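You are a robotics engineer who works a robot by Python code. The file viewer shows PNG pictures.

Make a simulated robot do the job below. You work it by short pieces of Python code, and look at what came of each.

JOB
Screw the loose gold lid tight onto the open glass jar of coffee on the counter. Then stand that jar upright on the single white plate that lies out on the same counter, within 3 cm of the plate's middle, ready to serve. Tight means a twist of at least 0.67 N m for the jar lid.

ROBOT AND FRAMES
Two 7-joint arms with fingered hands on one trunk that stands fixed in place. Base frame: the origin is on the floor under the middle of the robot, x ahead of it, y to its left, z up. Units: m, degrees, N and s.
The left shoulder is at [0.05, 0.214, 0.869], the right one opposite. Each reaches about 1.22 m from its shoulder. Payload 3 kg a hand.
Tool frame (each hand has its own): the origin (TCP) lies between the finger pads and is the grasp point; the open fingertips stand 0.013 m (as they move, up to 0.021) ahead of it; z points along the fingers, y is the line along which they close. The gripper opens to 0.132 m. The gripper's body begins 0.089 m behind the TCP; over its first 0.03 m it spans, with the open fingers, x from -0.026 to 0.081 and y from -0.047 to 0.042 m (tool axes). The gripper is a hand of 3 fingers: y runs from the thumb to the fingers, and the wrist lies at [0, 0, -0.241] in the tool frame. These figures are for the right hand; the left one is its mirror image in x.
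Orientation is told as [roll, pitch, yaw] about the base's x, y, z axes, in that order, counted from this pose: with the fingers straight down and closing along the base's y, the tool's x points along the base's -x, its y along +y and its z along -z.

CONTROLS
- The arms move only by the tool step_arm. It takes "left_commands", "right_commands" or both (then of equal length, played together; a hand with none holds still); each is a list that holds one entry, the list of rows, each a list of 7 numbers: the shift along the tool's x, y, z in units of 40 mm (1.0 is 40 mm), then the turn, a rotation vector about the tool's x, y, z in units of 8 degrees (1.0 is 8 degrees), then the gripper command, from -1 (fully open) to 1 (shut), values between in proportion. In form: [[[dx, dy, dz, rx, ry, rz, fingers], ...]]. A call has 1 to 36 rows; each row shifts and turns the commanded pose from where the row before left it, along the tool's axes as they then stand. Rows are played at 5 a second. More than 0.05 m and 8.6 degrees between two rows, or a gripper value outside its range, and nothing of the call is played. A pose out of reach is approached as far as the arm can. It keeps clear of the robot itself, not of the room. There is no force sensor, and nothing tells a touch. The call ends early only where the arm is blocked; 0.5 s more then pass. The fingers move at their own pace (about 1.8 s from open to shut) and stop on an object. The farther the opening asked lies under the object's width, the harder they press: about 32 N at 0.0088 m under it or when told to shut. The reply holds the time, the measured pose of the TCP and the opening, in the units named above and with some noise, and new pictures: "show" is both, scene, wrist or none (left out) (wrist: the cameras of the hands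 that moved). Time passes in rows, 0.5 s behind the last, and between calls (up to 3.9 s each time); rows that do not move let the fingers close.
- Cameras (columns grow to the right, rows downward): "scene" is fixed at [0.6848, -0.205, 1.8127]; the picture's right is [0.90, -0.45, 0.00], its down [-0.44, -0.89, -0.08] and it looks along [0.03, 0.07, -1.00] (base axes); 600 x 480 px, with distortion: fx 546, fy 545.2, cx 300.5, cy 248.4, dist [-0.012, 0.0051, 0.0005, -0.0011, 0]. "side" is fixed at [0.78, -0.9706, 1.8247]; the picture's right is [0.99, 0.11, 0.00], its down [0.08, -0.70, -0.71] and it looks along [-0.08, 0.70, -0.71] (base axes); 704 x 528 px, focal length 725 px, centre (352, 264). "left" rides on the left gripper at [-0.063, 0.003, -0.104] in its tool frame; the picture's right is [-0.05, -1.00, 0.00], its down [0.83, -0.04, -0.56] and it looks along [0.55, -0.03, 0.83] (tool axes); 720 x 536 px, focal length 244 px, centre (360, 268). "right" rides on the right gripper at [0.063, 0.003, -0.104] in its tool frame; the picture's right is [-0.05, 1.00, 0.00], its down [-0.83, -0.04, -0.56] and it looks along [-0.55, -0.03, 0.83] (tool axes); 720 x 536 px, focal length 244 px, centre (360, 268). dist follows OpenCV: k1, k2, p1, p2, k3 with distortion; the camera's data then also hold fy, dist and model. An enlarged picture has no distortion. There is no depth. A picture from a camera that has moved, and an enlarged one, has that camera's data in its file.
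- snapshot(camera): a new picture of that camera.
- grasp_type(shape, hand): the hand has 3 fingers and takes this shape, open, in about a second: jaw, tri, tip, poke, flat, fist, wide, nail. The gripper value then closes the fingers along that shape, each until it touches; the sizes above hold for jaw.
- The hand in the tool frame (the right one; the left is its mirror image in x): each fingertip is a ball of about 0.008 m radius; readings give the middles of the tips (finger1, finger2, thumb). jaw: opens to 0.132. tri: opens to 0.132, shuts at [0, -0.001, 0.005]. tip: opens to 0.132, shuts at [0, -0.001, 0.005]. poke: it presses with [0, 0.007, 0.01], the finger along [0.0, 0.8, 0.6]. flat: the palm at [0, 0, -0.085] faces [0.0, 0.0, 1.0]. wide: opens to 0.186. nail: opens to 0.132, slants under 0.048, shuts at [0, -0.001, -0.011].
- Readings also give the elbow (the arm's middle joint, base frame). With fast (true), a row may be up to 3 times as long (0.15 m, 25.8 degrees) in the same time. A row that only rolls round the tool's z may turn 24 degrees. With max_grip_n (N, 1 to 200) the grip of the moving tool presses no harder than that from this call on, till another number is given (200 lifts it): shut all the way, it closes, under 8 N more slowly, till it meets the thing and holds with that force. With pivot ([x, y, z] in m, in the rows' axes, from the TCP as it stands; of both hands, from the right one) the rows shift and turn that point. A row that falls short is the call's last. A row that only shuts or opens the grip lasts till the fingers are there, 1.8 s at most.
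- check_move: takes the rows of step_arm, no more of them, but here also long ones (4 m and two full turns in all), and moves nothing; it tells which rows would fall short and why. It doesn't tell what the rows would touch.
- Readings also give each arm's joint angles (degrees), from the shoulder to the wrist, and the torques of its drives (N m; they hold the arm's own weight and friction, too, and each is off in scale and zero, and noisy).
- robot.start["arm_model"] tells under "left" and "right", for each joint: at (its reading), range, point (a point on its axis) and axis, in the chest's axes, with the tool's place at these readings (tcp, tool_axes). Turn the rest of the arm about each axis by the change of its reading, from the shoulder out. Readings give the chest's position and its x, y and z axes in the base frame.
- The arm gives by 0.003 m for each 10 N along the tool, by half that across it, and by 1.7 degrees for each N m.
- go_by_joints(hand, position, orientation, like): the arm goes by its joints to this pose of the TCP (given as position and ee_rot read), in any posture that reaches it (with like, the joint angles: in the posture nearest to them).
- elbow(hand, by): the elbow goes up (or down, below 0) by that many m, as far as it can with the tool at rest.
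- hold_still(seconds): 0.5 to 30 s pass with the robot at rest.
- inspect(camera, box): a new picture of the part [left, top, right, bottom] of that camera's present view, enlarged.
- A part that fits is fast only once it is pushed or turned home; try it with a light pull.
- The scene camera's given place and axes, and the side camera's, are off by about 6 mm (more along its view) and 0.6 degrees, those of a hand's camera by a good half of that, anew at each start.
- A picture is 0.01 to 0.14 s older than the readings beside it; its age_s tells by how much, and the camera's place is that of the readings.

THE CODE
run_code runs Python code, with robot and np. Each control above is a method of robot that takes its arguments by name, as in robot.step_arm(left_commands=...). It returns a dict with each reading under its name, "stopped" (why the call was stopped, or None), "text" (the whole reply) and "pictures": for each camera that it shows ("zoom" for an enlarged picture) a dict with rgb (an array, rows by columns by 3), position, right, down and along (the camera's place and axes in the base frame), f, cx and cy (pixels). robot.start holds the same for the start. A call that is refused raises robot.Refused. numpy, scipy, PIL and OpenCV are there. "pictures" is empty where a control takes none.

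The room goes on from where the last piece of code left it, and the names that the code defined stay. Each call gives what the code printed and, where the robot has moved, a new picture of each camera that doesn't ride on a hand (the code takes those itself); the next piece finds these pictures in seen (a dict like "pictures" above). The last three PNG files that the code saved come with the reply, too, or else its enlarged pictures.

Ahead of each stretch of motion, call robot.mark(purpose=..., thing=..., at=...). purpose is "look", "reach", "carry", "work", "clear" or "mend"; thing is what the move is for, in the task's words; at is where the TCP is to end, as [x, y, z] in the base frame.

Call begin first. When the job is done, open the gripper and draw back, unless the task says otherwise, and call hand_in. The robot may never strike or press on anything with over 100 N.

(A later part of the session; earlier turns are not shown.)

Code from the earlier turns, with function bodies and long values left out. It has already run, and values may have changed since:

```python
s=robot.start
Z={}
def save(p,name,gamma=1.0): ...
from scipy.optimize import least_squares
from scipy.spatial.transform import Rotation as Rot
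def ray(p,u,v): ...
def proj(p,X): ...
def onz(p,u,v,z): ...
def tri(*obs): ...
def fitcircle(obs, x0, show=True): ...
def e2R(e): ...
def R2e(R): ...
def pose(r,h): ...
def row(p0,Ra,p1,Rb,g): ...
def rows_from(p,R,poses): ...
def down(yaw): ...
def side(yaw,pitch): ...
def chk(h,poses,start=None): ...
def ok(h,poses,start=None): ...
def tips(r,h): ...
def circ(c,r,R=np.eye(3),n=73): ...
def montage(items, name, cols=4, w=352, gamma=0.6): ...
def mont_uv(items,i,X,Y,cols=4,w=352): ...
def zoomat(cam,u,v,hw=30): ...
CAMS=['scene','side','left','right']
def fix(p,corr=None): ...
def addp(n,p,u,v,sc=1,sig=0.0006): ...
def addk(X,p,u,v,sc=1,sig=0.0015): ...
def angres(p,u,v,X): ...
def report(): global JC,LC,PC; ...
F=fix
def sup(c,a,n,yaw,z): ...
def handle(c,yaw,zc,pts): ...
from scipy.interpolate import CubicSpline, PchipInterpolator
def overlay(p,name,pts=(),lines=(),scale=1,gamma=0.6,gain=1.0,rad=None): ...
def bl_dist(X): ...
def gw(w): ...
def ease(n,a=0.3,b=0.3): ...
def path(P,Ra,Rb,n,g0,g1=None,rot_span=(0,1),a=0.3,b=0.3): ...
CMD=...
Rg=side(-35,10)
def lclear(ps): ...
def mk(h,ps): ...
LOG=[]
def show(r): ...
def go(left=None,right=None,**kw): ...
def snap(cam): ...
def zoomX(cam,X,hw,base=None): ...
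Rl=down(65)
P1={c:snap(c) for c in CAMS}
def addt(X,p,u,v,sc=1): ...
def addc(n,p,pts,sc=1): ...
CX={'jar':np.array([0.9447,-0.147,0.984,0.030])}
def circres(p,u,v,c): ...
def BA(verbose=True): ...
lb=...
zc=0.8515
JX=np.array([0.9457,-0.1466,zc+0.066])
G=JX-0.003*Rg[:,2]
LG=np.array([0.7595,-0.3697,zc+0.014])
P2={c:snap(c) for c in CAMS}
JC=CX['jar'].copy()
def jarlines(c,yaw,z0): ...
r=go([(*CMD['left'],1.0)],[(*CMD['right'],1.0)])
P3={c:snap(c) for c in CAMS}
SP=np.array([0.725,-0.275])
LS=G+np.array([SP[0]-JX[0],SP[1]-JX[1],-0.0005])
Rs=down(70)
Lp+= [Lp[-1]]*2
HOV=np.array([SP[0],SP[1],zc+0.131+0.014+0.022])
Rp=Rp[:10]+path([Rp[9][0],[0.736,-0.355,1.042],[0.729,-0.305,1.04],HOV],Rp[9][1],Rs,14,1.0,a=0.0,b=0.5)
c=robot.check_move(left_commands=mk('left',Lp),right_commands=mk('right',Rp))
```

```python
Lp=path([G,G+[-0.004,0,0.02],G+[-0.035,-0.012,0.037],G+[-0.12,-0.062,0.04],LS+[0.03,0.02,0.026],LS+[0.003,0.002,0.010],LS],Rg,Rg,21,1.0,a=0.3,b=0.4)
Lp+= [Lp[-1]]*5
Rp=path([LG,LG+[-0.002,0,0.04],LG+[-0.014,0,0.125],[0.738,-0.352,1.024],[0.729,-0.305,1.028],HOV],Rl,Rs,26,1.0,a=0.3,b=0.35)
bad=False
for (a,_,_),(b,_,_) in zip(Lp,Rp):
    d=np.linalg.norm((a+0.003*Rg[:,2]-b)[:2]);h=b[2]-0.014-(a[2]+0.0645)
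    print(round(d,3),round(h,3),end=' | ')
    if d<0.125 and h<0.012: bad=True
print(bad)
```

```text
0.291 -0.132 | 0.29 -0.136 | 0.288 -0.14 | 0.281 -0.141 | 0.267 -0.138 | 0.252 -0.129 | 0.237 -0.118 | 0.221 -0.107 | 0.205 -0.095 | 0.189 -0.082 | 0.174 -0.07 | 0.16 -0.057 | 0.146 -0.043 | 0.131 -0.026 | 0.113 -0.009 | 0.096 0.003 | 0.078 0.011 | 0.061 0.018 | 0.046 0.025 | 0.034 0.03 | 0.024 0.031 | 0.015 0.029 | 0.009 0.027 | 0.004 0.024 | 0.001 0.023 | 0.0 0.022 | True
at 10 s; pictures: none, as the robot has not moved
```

```python
def keyed(keys,Ra,Rb,g):
    # keys: (row, position), zero speed at both ends
    T=[k for k,_ in keys];P=[np.array(p,float) for _,p in keys];n=T[-1]
    sp=PchipInterpolator([-1]+T+[n+1],[P[0]]+P+[P[-1]]);w=Rot.from_matrix(Ra.T@Rb).as_rotvec()
    return [(np.array(sp(i)),Ra@Rot.from_rotvec(w*t).as_matrix(),g) for i,t in zip(range(1,n+1),ease(n))]
Rp=keyed([(0,LG),(4,LG+[-0.002,0,0.04]),(9,[0.747,-0.369,0.995]),(14,[0.739,-0.362,1.032]),(19,[0.731,-0.325,1.031]),(23,[0.726,-0.286,1.023]),(26,HOV)],Rl,Rs,1.0)
bad=False
for (a,_,_),(b,_,_) in zip(Lp,Rp):
    d=np.linalg.norm((a+0.003*Rg[:,2]-b)[:2]);h=b[2]-0.014-(a[2]+0.0645)
    print(round(d,3),round(h,3),end=' | ')
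    if d<0.10 and h<0.012 or d<0.14 and h<-0.005: bad=True
c=robot.check_move(left_commands=mk('left',Lp),right_commands=mk('right',Rp));print(bad,c['text'])
if not bad and 'every row' in c['text']:
    robot.mark(purpose='carry',thing='glass jar of coffee to the free counter within reach of the right hand; gold lid to above its mouth',at=[float(x) for x in LS])
    r=go(Lp,Rp)
    P4={c:snap(c) for c in CAMS}
    overlay(F(P4['left']),'a.png',lines=jarlines(SP,-7.5,zc),scale=2)
    overlay(F(P4['right']),'b.png',lines=jarlines(SP,-7.5,zc)[:1],scale=2)
    overlay(F(zoomX('side',[*SP,0.97],70,P4['side'])),'c.png',lines=jarlines(SP,-7.5,zc),scale=2,gain=1.5)
```

```text
0.291 -0.13 | 0.29 -0.127 | 0.289 -0.124 | 0.282 -0.119 | 0.268 -0.111 | 0.254 -0.093 | 0.239 -0.073 | 0.224 -0.055 | 0.208 -0.041 | 0.191 -0.031 | 0.175 -0.021 | 0.159 -0.011 | 0.142 -0.003 | 0.127 0.003 | 0.111 0.008 | 0.094 0.012 | 0.077 0.017 | 0.062 0.023 | 0.051 0.028 | 0.041 0.032 | 0.029 0.032 | 0.019 0.029 | 0.011 0.027 | 0.006 0.025 | 0.002 0.023 | 0.0 0.022 | left 26 max step 18.924697577654257 0.0
right 26 max step 21.078532758316925 0.2459283388118202
True every row is in reach
left fingertips at the last pose, as now bent (base frame): [[0.754, -0.24, 0.929], [0.751, -0.238, 0.905], [0.701, -0.311, 0.917]]
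right fingertips at the last pose, as now bent (base frame): [[0.686, -0.274, 1.014], [0.694, -0.251, 1.014], [0.765, -0.29, 1.015]]
at 10 s; pictures: scene, side
```

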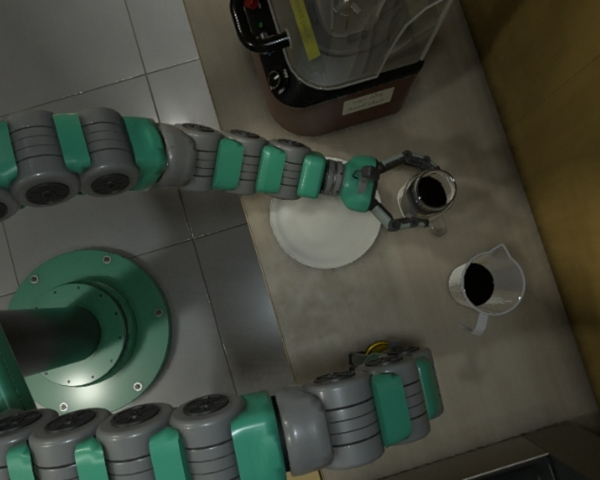

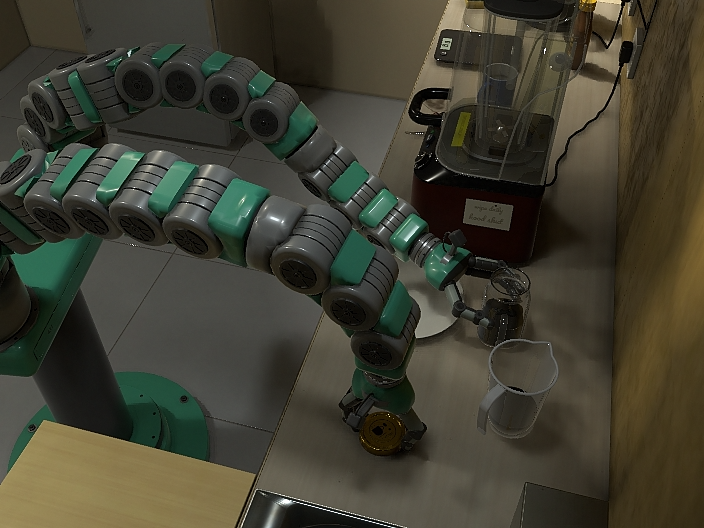

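```python
Rp=keyed([(0,LG),(4,LG+[-0.002,0,0.04]),(9,[0.747,-0.369,0.997]),(14,[0.739,-0.362,1.036]),(19,[0.731,-0.325,1.034]),(23,[0.726,-0.286,1.024]),(26,HOV)],Rl,Rs,1.0)
c=robot.check_move(left_commands=mk('left',Lp),right_commands=mk('right',Rp));print(c['text'])
if 'every row' in c['text']:
    robot.mark(purpose='carry',thing='glass jar of coffee to the free counter within reach of the right hand; gold lid to above its mouth',at=[float(x) for x in LS])
    r=go(Lp,Rp)
    P4={c:snap(c) for c in CAMS}
    overlay(F(P4['left']),'a.png',lines=jarlines(SP,-7.5,zc),scale=2)
    overlay(F(P4['right']),'b.png',lines=jarlines(SP,-7.5,zc)[:1],scale=2)
    overlay(F(zoomX('side',[*SP,0.97],70,P4['side'])),'c.png',lines=jarlines(SP,-7.5,zc),scale=2,gain=1.5)
```

```text
left 26 max step 18.924697577654257 0.0
right 26 max step 21.532455449906337 0.2459283388118202
every row is in reach
left fingertips at the last pose, as now bent (base frame): [[0.754, -0.24, 0.929], [0.751, -0.238, 0.905], [0.701, -0.311, 0.917]]
right fingertips at the last pose, as now bent (base frame): [[0.686, -0.274, 1.014], [0.694, -0.251, 1.014], [0.765, -0.29, 1.015]]
left 26 max step 18.924697577654257 0.0
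right 26 max step 21.532455449906337 0.2459283388118202
t 15.3 stopped None
left [ 0.7219 -0.2743  0.9188] [0.6, -80.0, -35.5] err mm [-0.7 -1.   1.3] deg [ 0.1 -0.1  0.1] w 0.0715
   tips [[-0.0117, 0.0449, 0.0054], [0.0112, 0.0452, 0.005], [-0.0004, -0.0441, 0.0032]]
   q [-51.7, 15.3, 24.8, 26.9, -17.0, -18.4, 63.1] tau [0.2, -22.75, -4.49, -3.76, -1.13, -2.36, -0.09]
right [ 0.7234 -0.2746  1.02  ] [-0.2, 0.2, 70.1] err mm [-1.6  0.4  1.5] deg [-0.3 -0.1  0.1] w 0.062
   tips [[0.0121, 0.0371, 0.0045], [-0.0117, 0.0369, 0.0048], [0.0, -0.0432, 0.0036]]
   q [-0.4, 15.4, 3.5, 9.3, -5.1, 32.0, -165.4] tau [0.36, -19.89, -0.12, -3.73, -0.04, 0.18, -0.05]
at 15 s; pictures: scene, side, a.png, b.png, c.png
```

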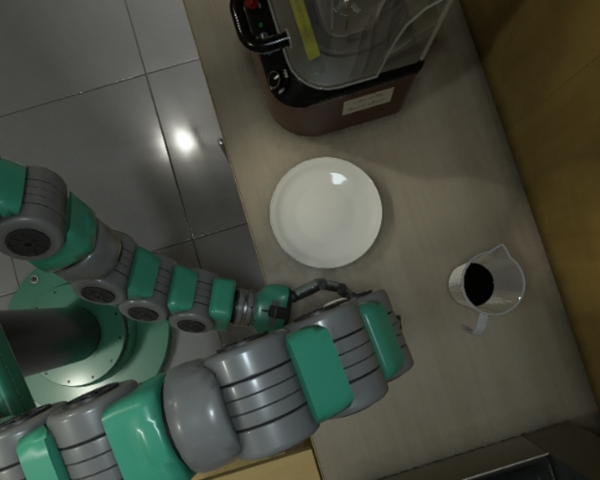

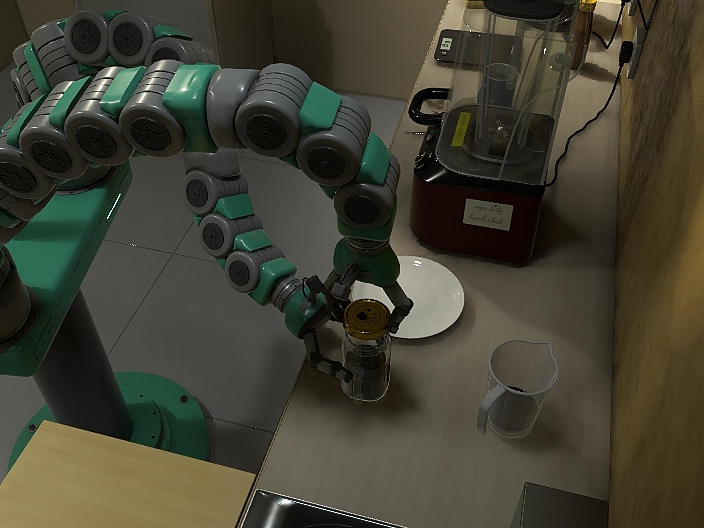

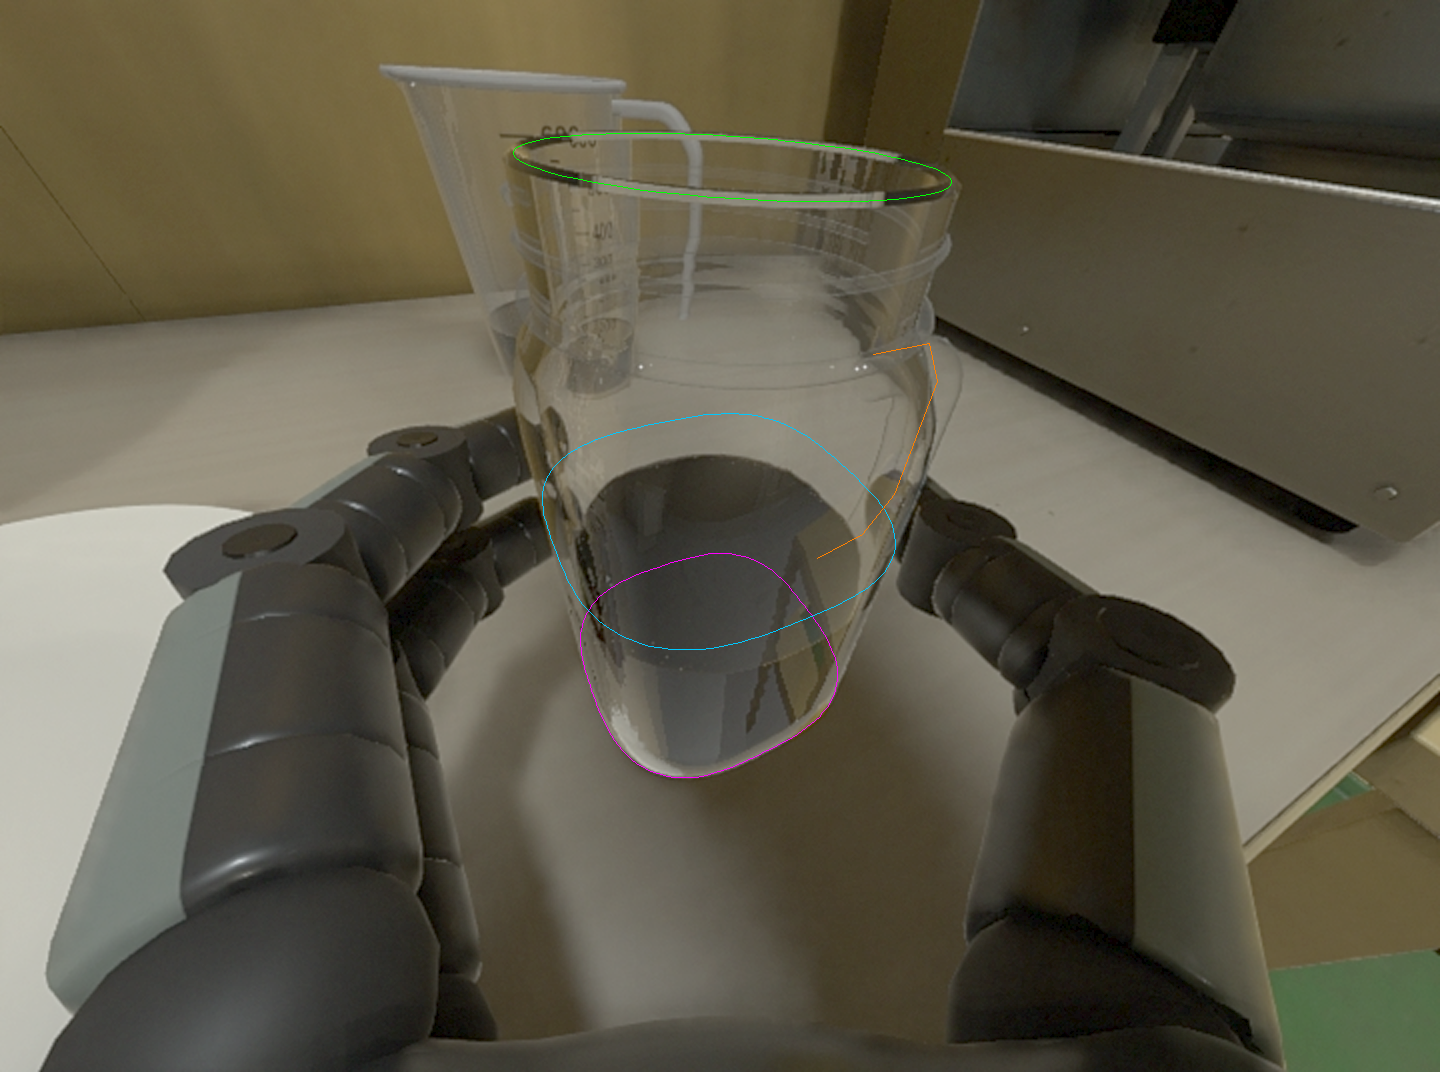

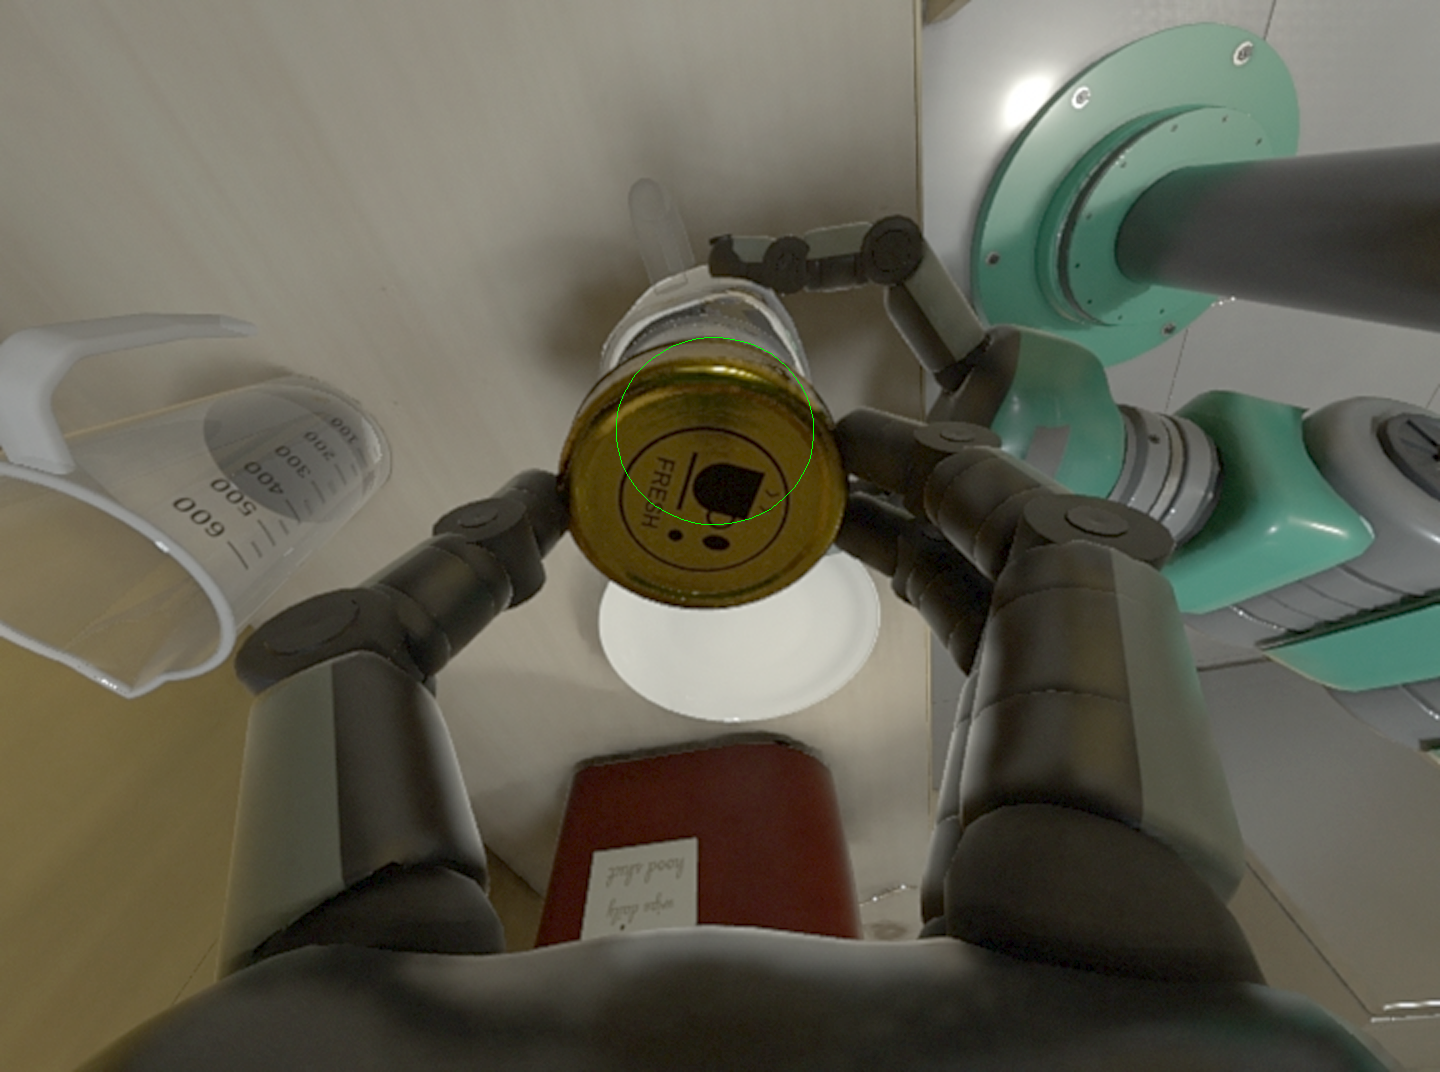

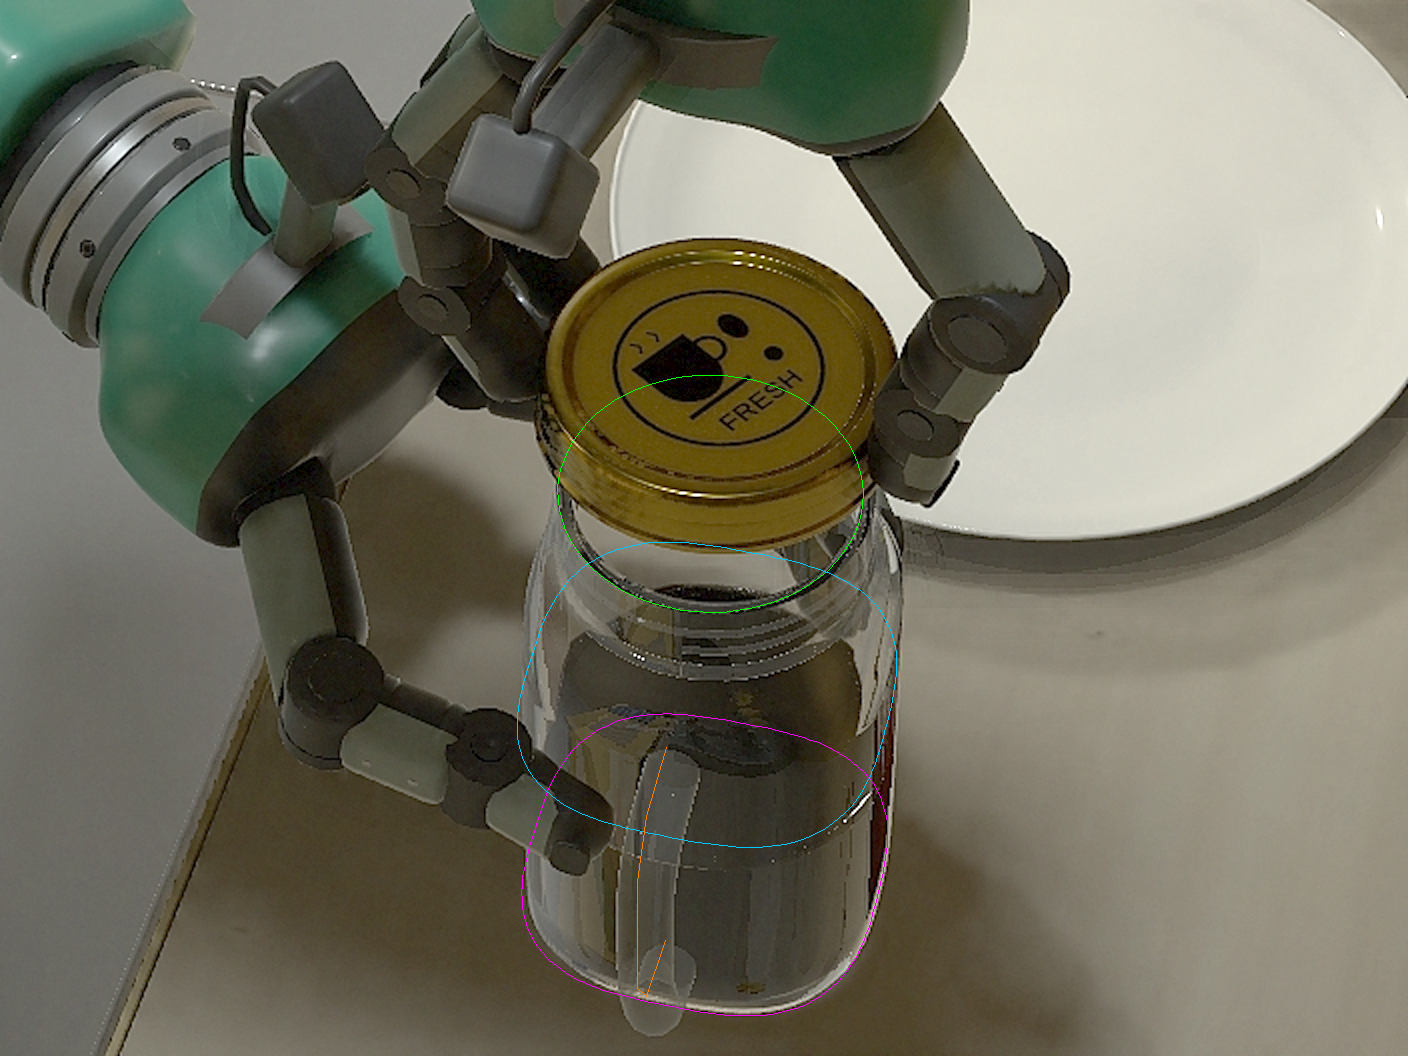

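```python
Z['s4']=zoomX('side',[*SP,1.0],44,P4['side'])
Z['r4']=zoomX('right',[*SP,1.015],85,P4['right'])
Z['l4']=robot.inspect(camera='left',box=[230,0,500,200])['pictures']['zoom'];Z['l4']['cam']='left'
overlay(F(Z['s4']),'a.png',scale=2,gain=1.5);overlay(F(Z['r4']),'b.png',scale=2,gain=2.5);overlay(F(Z['l4']),'c.png',scale=2,gain=1.3)
```

```text
at 15 s; pictures: a.png, b.png, c.png
```

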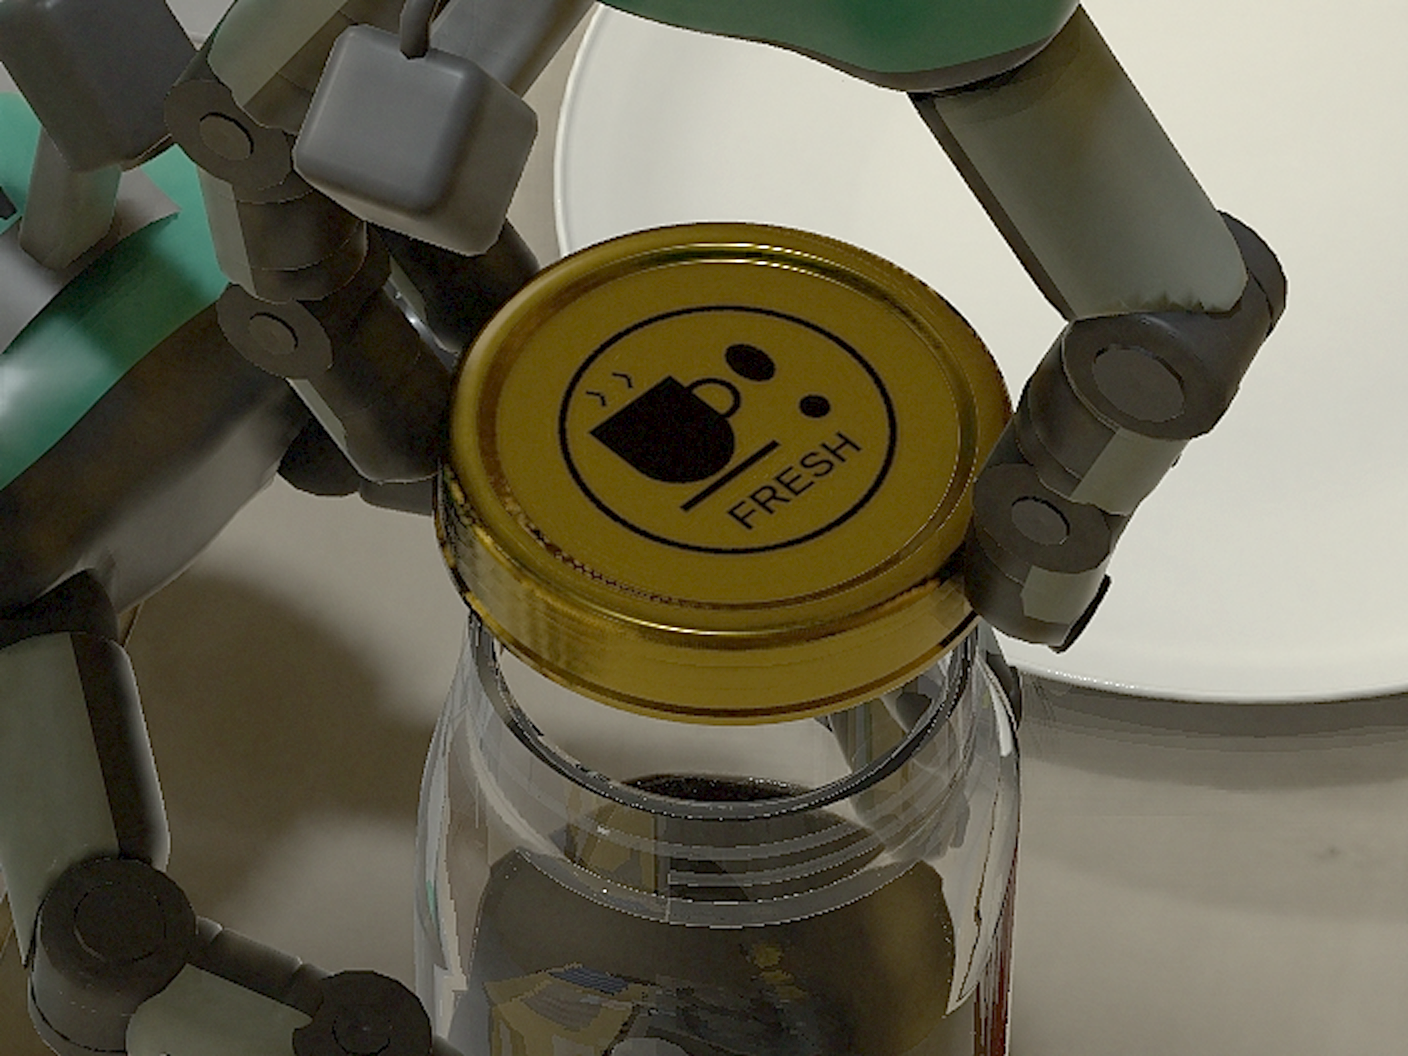

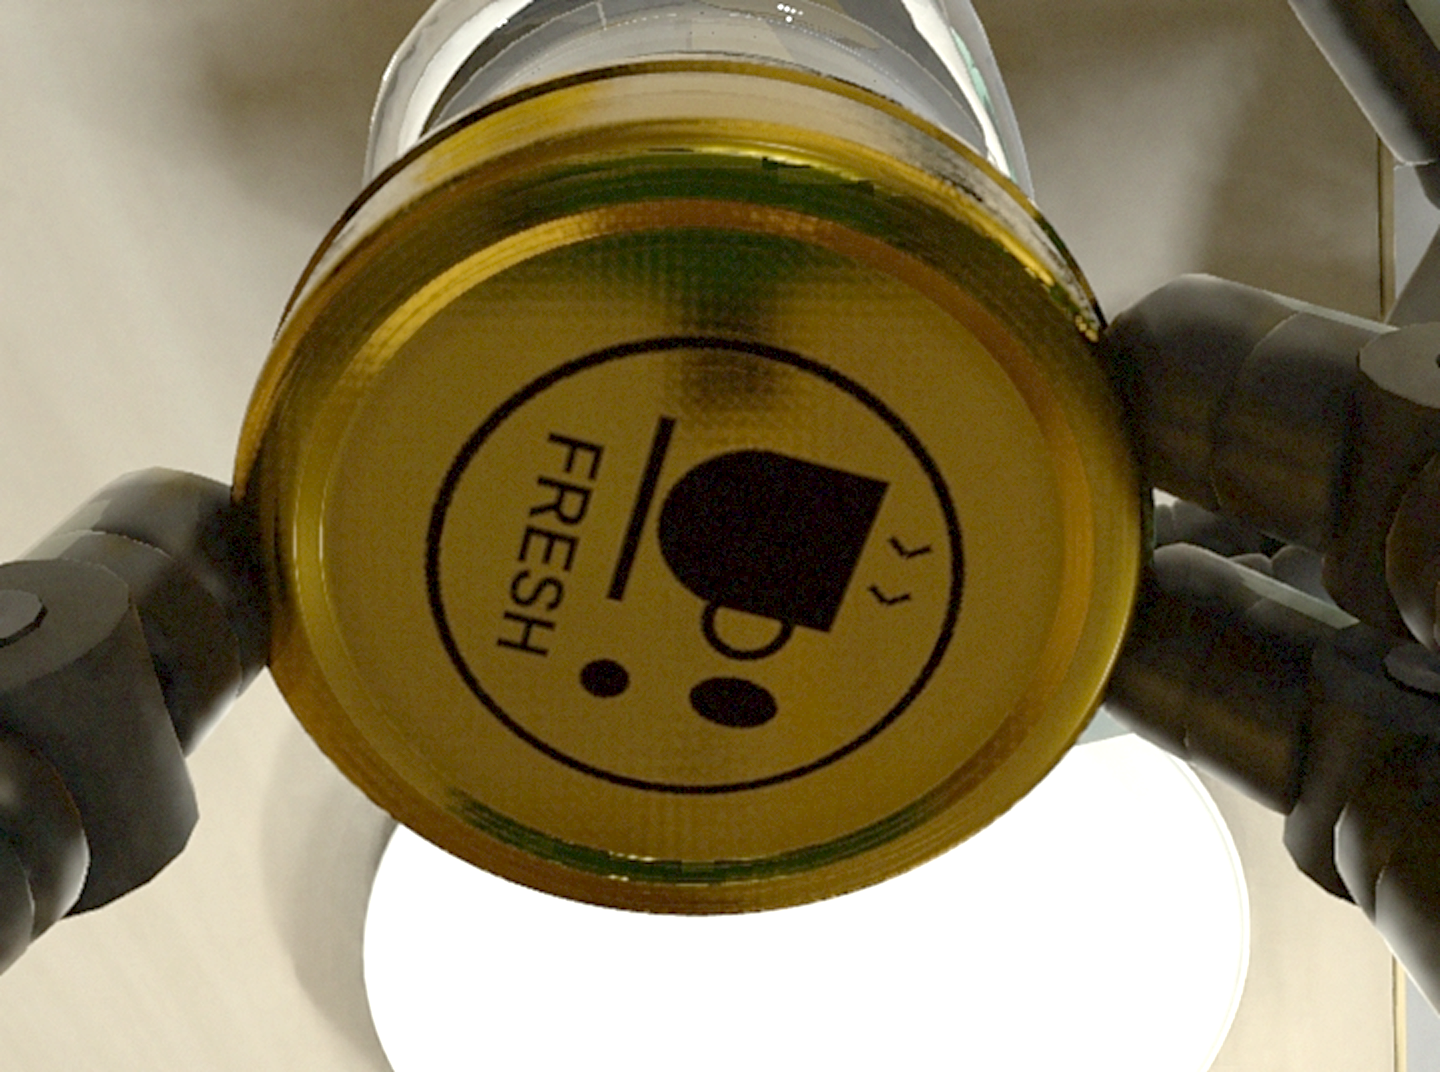

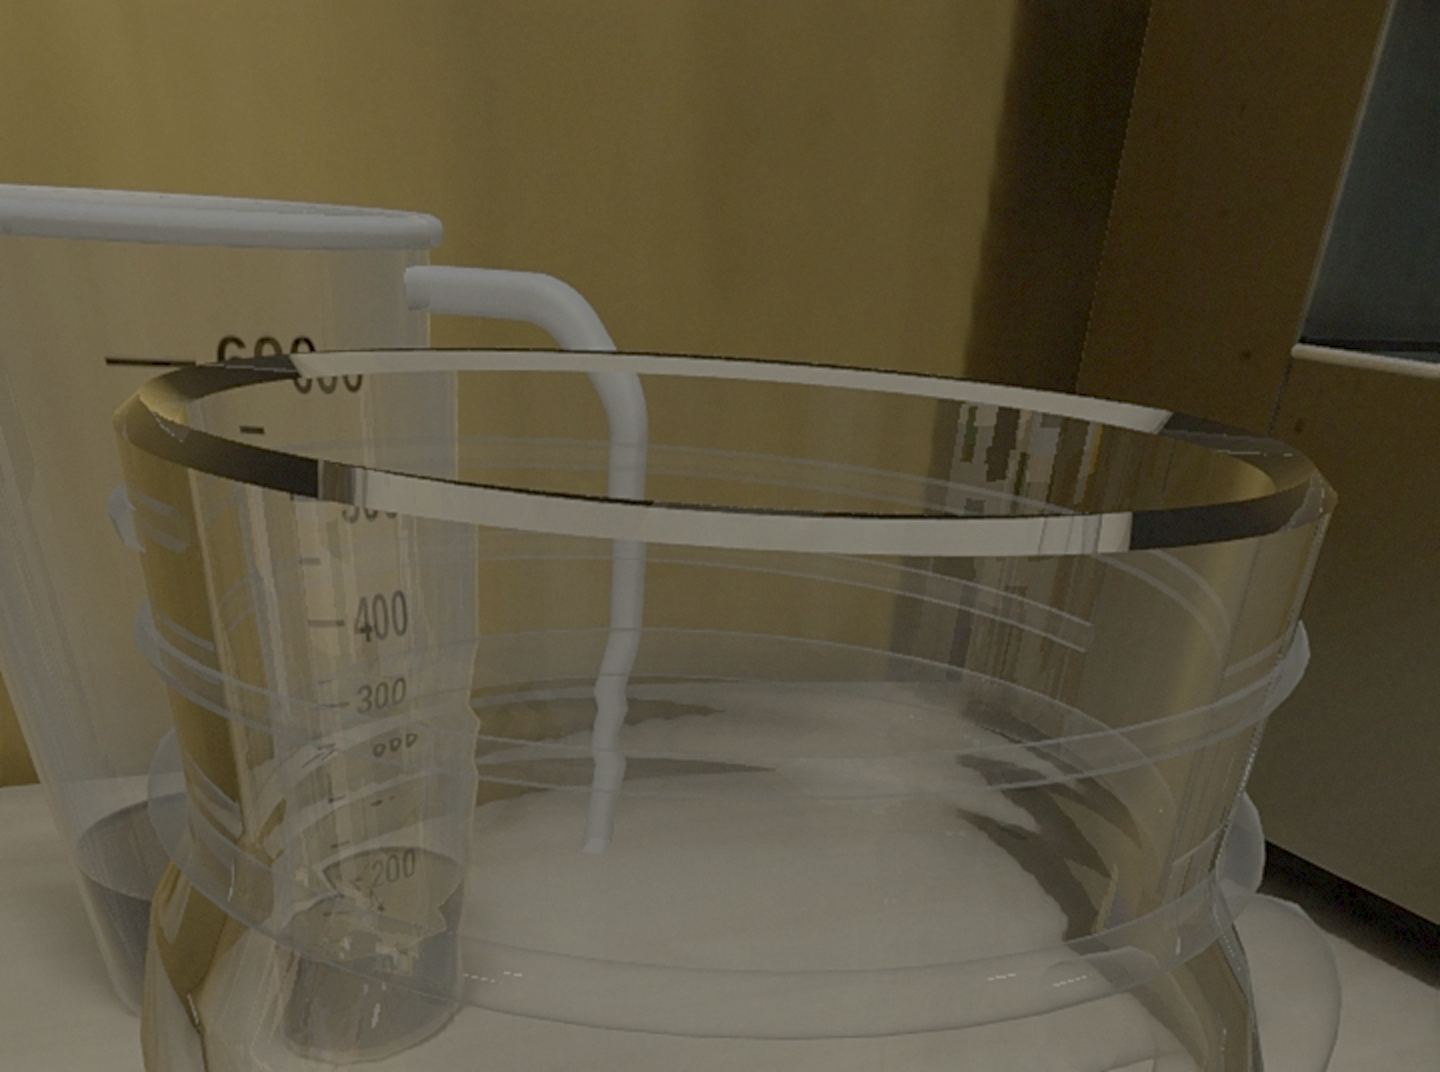

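```python
from scipy.ndimage import map_coordinates, gaussian_filter
def ringpts(p,c,r,Rm=np.eye(3),dr=0.002,n=72):
    g=gaussian_filter(p['rgb'].astype(float)[...,:2].sum(2),1.0);q=F(p);out=[]
    for t in np.linspace(0,2*np.pi,n,endpoint=False):
        d=Rm@np.array([np.cos(t),np.sin(t),0]);rr=np.linspace(r-dr,r+dr,81);uv=proj(q,c+np.outer(rr,d))
        v=map_coordinates(g,[uv[:,1],uv[:,0]],order=1);i=np.argmin(v)
        if 6<i<74 and v[i]<0.75*min(v[max(i-20,0)],v[min(i+20,80)]):
            w=np.clip((v[i]+np.median(v))/2-v,0,None)*(np.abs(np.arange(81)-i)<14);out.append((uv*w[:,None]).sum(0)/w.sum())
    return out
def fit3d(obs,x0,rfix=None,tilt=True):
    def res(x):
        n=np.array([x[4],x[5],1.]) if tilt else np.array([0,0,1.]);n/=np.linalg.norm(n);out=[]
        for q,pts in obs:
            for u,v in pts:
                o,d=ray(q,u,v);X=o+d*((x[:3]-o)@n)/(d@n);w=X-x[:3];rad=w/np.linalg.norm(w);nn=np.cross(np.cross(n,rad),d);nn/=np.linalg.norm(nn)
                out.append((np.linalg.norm(w)-(rfix or x[3]))*abs(rad@nn))
        return np.array(out+[1e-5*x[4],1e-5*x[5],1e-5*(x[3]-x0[3])])
    r=least_squares(res,list(x0)+[0,0],x_scale=0.001,loss='soft_l1',f_scale=0.0002)
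    print('c',r.x[:3],'r',round(r.x[3],4),'normal tilt deg',np.round(np.degrees(r.x[4:]),2),'rms mm',round(np.sqrt((r.fun**2).mean())*1000,2),len(r.fun));return r.x
c0=np.array([0.7595,-0.3697,0.8652])
o0=[(F(Z[k]),ringpts(Z[k],c0,0.0213)) for k in('r_lid1','lid_side','lid_scene')]
x0=fit3d(o0,[*c0,0.0213]);RR_=x0[3]
for o in o0: fit3d([o],x0[:4],rfix=RR_)
pts={n:tri((F(Z['s4']),a[0]/2,a[1]/2),(F(Z['r4']),b[0]/2,b[1]/2)) for n,a,b in [('dot',(815,405),(605,678)),('bean',(749,362),(733,702)),('A',(589,433),(889,483)),('B',(673,377),(830,631))]};print(pts)
c4=tri((F(Z['s4']),727/2,428/2),(F(Z['r4']),696/2,582/2))[0];print(c4)
o4=[(F(Z[k]),ringpts(Z[k],c4,RR_,dr=0.003)) for k in('r4','s4')]
x4=fit3d(o4,[*c4,RR_])
for o in o4: fit3d([o],x4[:4],rfix=RR_)
jl=[(u/2,v/2) for u,v in [(137,395),(160,420),(200,437),(350,467),(620,501),(900,515),(1130,512),(1250,502),(1316,472),(1270,438),(1165,410),(900,374),(600,351),(400,349),(290,355),(190,368)]]
js=[(u/2,v/2) for u,v in [(484,650),(520,725),(600,785),(720,812),(830,795),(910,745),(960,670)]]
print('jar rim');xj=fit3d([(F(Z['l4']),jl),(F(Z['s4']),js)],[*SP,0.983,0.0304]);fit3d([(F(Z['l4']),jl),(F(Z['s4']),js)],[*SP,0.983,0.0304],tilt=False)
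```

```text
c [ 0.7593 -0.3696  0.8653] r 0.0202 normal tilt deg [-0.21  0.01] rms mm 0.07 219
c [ 0.7594 -0.3697  0.8653] r 0.0202 normal tilt deg [-0.04  0.02] rms mm 0.02 75
c [ 0.7592 -0.3701  0.866 ] r 0.0202 normal tilt deg [0.13 0.11] rms mm 0.01 75
c [ 0.7593 -0.3696  0.8652] r 0.0202 normal tilt deg [ 0.05 -0.01] rms mm 0.01 75
{'dot': (array([ 0.737 , -0.2714,  1.0222]), [0.0004, 0.0004]), 'bean': (array([ 0.7284, -0.2656,  1.0227]), [0.0004, 0.0004]), 'A': (array([ 0.7101, -0.2783,  1.0217]), [0.0004, 0.0004]), 'B': (array([ 0.7192, -0.2674,  1.0207]), [0.0003, 0.0003])}
[ 0.7266 -0.2767  1.0227]
c [ 0.7268 -0.2763  1.0224] r 0.0199 normal tilt deg [-0.3   0.95] rms mm 0.33 147
c [ 0.7274 -0.2754  1.0215] r 0.0199 normal tilt deg [0.15 2.08] rms mm 0.01 75
c [ 0.7263 -0.2747  1.0202] r 0.0199 normal tilt deg [0.46 2.17] rms mm 0.01 75
jar rim
c [ 0.7261 -0.2748  0.9829] r 0.0302 normal tilt deg [0.32 0.21] rms mm 0.27 26
c [ 0.7261 -0.2748  0.9828] r 0.0301 normal tilt deg [0. 0.] rms mm 0.27 26
at 15 s; pictures: none, as the robot has not moved
```

```python
pairs=[(s,s['pictures']),(LOG[0],P1),(LOG[1],P2),(LOG[2],P3),(LOG[3],P4)]
MOUNT={}
for h in('left','right'):
    a=[];b=[]
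    for rr,PP in pairs:
        p,R=pose(rr,h);q=PP[h];a.append(R.T@(q['position']-p));b.append(R.T@np.stack([q['right'],q['down'],q['along']],1))
    print(h,np.array(a));MOUNT[h]=(np.array([-0.063 if h=='left' else 0.063,0.003,-0.104])*0.6+0.4*np.mean(a,0),Rot.from_matrix(np.array(b)).mean().as_matrix())
def handpose(q):
    t,M=MOUNT[q['cam']];C=np.stack([q['right'],q['down'],q['along']],1);R=C@M.T;return q['position']-R@t,R
for PP in (P1,P2,P3,P4): print([ (handpose(PP[h])[0],np.round(R2e(handpose(PP[h])[1]),2)) for h in('left','right')])
xr=fit3d([o4[0]],x4[:4],rfix=RR_);ph,Rh=handpose(P4['right'])
print('lid in tool',Rh.T@(xr[:3]-ph),Rh.T@np.array([xr[4],xr[5],1]),'cmd',CMD['right'][0])
x3=fit3d([(F(Z['r_lid3']),ringpts(Z['r_lid3'],c0+[0.001,0.001,0.001],RR_,dr=0.003))],[*c0,RR_],rfix=RR_);p3,R3=handpose(P3['right']);print(R3.T@(x3[:3]-p3))
```

```text
left [[-0.0643  0.0043 -0.1036]
 [-0.0627  0.0048 -0.1037]
 [-0.0634  0.0042 -0.1038]
 [-0.0633  0.0042 -0.1038]
 [-0.0623  0.0052 -0.1039]]
right [[ 0.0648  0.0034 -0.1041]
 [ 0.0632  0.0036 -0.1034]
 [ 0.0634  0.0026 -0.1037]
 [ 0.0634  0.0026 -0.1038]
 [ 0.0634  0.0011 -0.1036]]
[(array([ 0.8679, -0.0911,  0.9362]), array([  1.38, -79.96, -36.34])), (array([ 0.7577, -0.3693,  0.9157]), array([-0.  , -0.01, 65.07]))]
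[(array([ 0.9433, -0.1452,  0.9178]), array([  0.7 , -79.89, -35.56])), (array([ 0.759 , -0.3694,  0.864 ]), array([-0.07,  0.05, 65.09]))]
[(array([ 0.9433, -0.1456,  0.9177]), array([  0.8 , -79.95, -35.66])), (array([ 0.759 , -0.3694,  0.864 ]), array([-0.06,  0.03, 65.09]))]
[(array([ 0.7226, -0.2728,  0.9178]), array([  0.67, -79.87, -35.52])), (array([ 0.7251, -0.2752,  1.0198]), array([-0.13,  0.1 , 70.05]))]
c [ 0.7274 -0.2754  1.0215] r 0.0199 normal tilt deg [0.15 2.08] rms mm 0.01 75
lid in tool [-0.0006 -0.0023 -0.0017] [-0.0333  0.0076 -1.0001] cmd [ 0.725  -0.275   1.0185]
c [ 0.7612 -0.3702  0.8655] r 0.0202 normal tilt deg [0.22 1.33] rms mm 0.01 75
[-0.0003 -0.0023 -0.0015]
at 15 s; pictures: none, as the robot has not moved
```

```python
LT=np.array([-0.0005,-0.0023,-0.0017])
Rlev=Rot.from_rotvec(np.radians([2.0,-0.15,0])).as_matrix()@Rs
AX=np.array([0.7267,-0.2748])
def lidpose(z,turn,g=1.0,ax=None):
    R=Rot.from_euler('z',-turn,degrees=True).as_matrix()@Rlev
    return (np.array([*(AX if ax is None else ax),z])-R@LT,R,g)
cl=CMD['right'][0]+CMD['right'][1]@LT;print(cl)
Rp=[]
w=Rot.from_matrix(Rs.T@Rlev).as_rotvec()
for t in ease(8,0.3,0.5):
    k=min(1,t/0.45);R=Rs@Rot.from_rotvec(w*k).as_matrix();c=np.array([*(cl[:2]+(AX-cl[:2])*k),cl[2]+(0.990-cl[2])*t]);Rp.append((c-R@LT,R,1.0))
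Lp=path([CMD['left'][0],CMD['left'][0]+[0,0,-0.001]],Rg,Rg,3,1.0);Lp+=[Lp[-1]]*5
robot.mark(purpose='carry',thing='gold lid, level onto the mouth of the jar',at=[float(x) for x in Rp[-1][0]])
r=go(Lp,Rp)
def look(tag,zl=0.988):
    PP={c:snap(c) for c in ('left','right')}
    for h in PP: p,R=handpose(PP[h]);print(h,'cam pose err mm',np.round((p-CMD[h][0])*1000,1),'deg',np.round(np.degrees(Rot.from_matrix(R@CMD[h][1].T).as_rotvec()),2))
    Z['s'+tag]=zoomX('side',[*SP,0.965],60,P4['side'])
    Z['r'+tag]=zoomat('right',353,240,85)
    Z['l'+tag]=robot.inspect(camera='left',box=[190,0,550,268])['pictures']['zoom'];Z['l'+tag]['cam']='left'
    overlay(F(Z['s'+tag]),'a.png',scale=2,gain=1.5);overlay(F(Z['l'+tag]),'b.png',scale=2,gain=1.3);overlay(F(Z['r'+tag]),'c.png',scale=1,gain=2)
    ph,Rh=handpose(PP['right']);c=ph+Rh@LT
    x=fit3d([(F(Z['r'+tag]),ringpts(Z['r'+tag],c,RR_,dr=0.004))],[*c,RR_],rfix=RR_);print('lid in tool',Rh.T@(x[:3]-ph),np.degrees(Rh.T@np.array([x[4],x[5],1]))[:2])
    return PP
P5=look('5')
```

```text
[ 0.7273 -0.2753  1.0202]
left 8 max step 0.42627578727383314 0.0
right 8 max step 5.322964048814086 0.7818679044537958
t 17.3 stopped None
left [ 0.7215 -0.2741  0.9186] [0.7, -80.0, -35.7] err mm [-1.1 -0.8  2.1] deg [ 0.1 -0.1 -0. ] w 0.0715
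   tips [[-0.0117, 0.0449, 0.0054], [0.0112, 0.0452, 0.005], [-0.0004, -0.0441, 0.0032]]
   q [-51.6, 15.3, 24.8, 26.9, -17.1, -18.4, 63.1] tau [0.57, -11.86, -2.9, 3.05, -0.34, 1.67, -0.15]
right [ 0.7249 -0.2738  0.9887] [0.3, -1.9, 69.7] err mm [0.5 0.6 0.4] deg [-0.1 -0.2 -0.3] w 0.0622
   tips [[0.0121, 0.0371, 0.0045], [-0.0117, 0.0369, 0.0048], [0.0, -0.0432, 0.0036]]
   q [-0.5, 15.4, 4.5, 10.7, -4.2, 30.1, -165.8] tau [-0.27, -24.28, -0.65, -2.48, 0.32, 1.17, -0.13]
left cam pose err mm [-0.4  0.8  1. ] deg [ 0.15 -0.03  0.13]
right cam pose err mm [ 0.5  0.5 -0.4] deg [ 0.07 -0.12 -0.32]
c [ 0.7274 -0.2743  0.9896] r 0.0202 normal tilt deg [-0.24  0.07] rms mm 0.01 75
lid in tool [-0.0006 -0.0025 -0.0017] [-2.0155  0.7038]
at 17 s; pictures: scene, side, a.png, b.png, c.png
```

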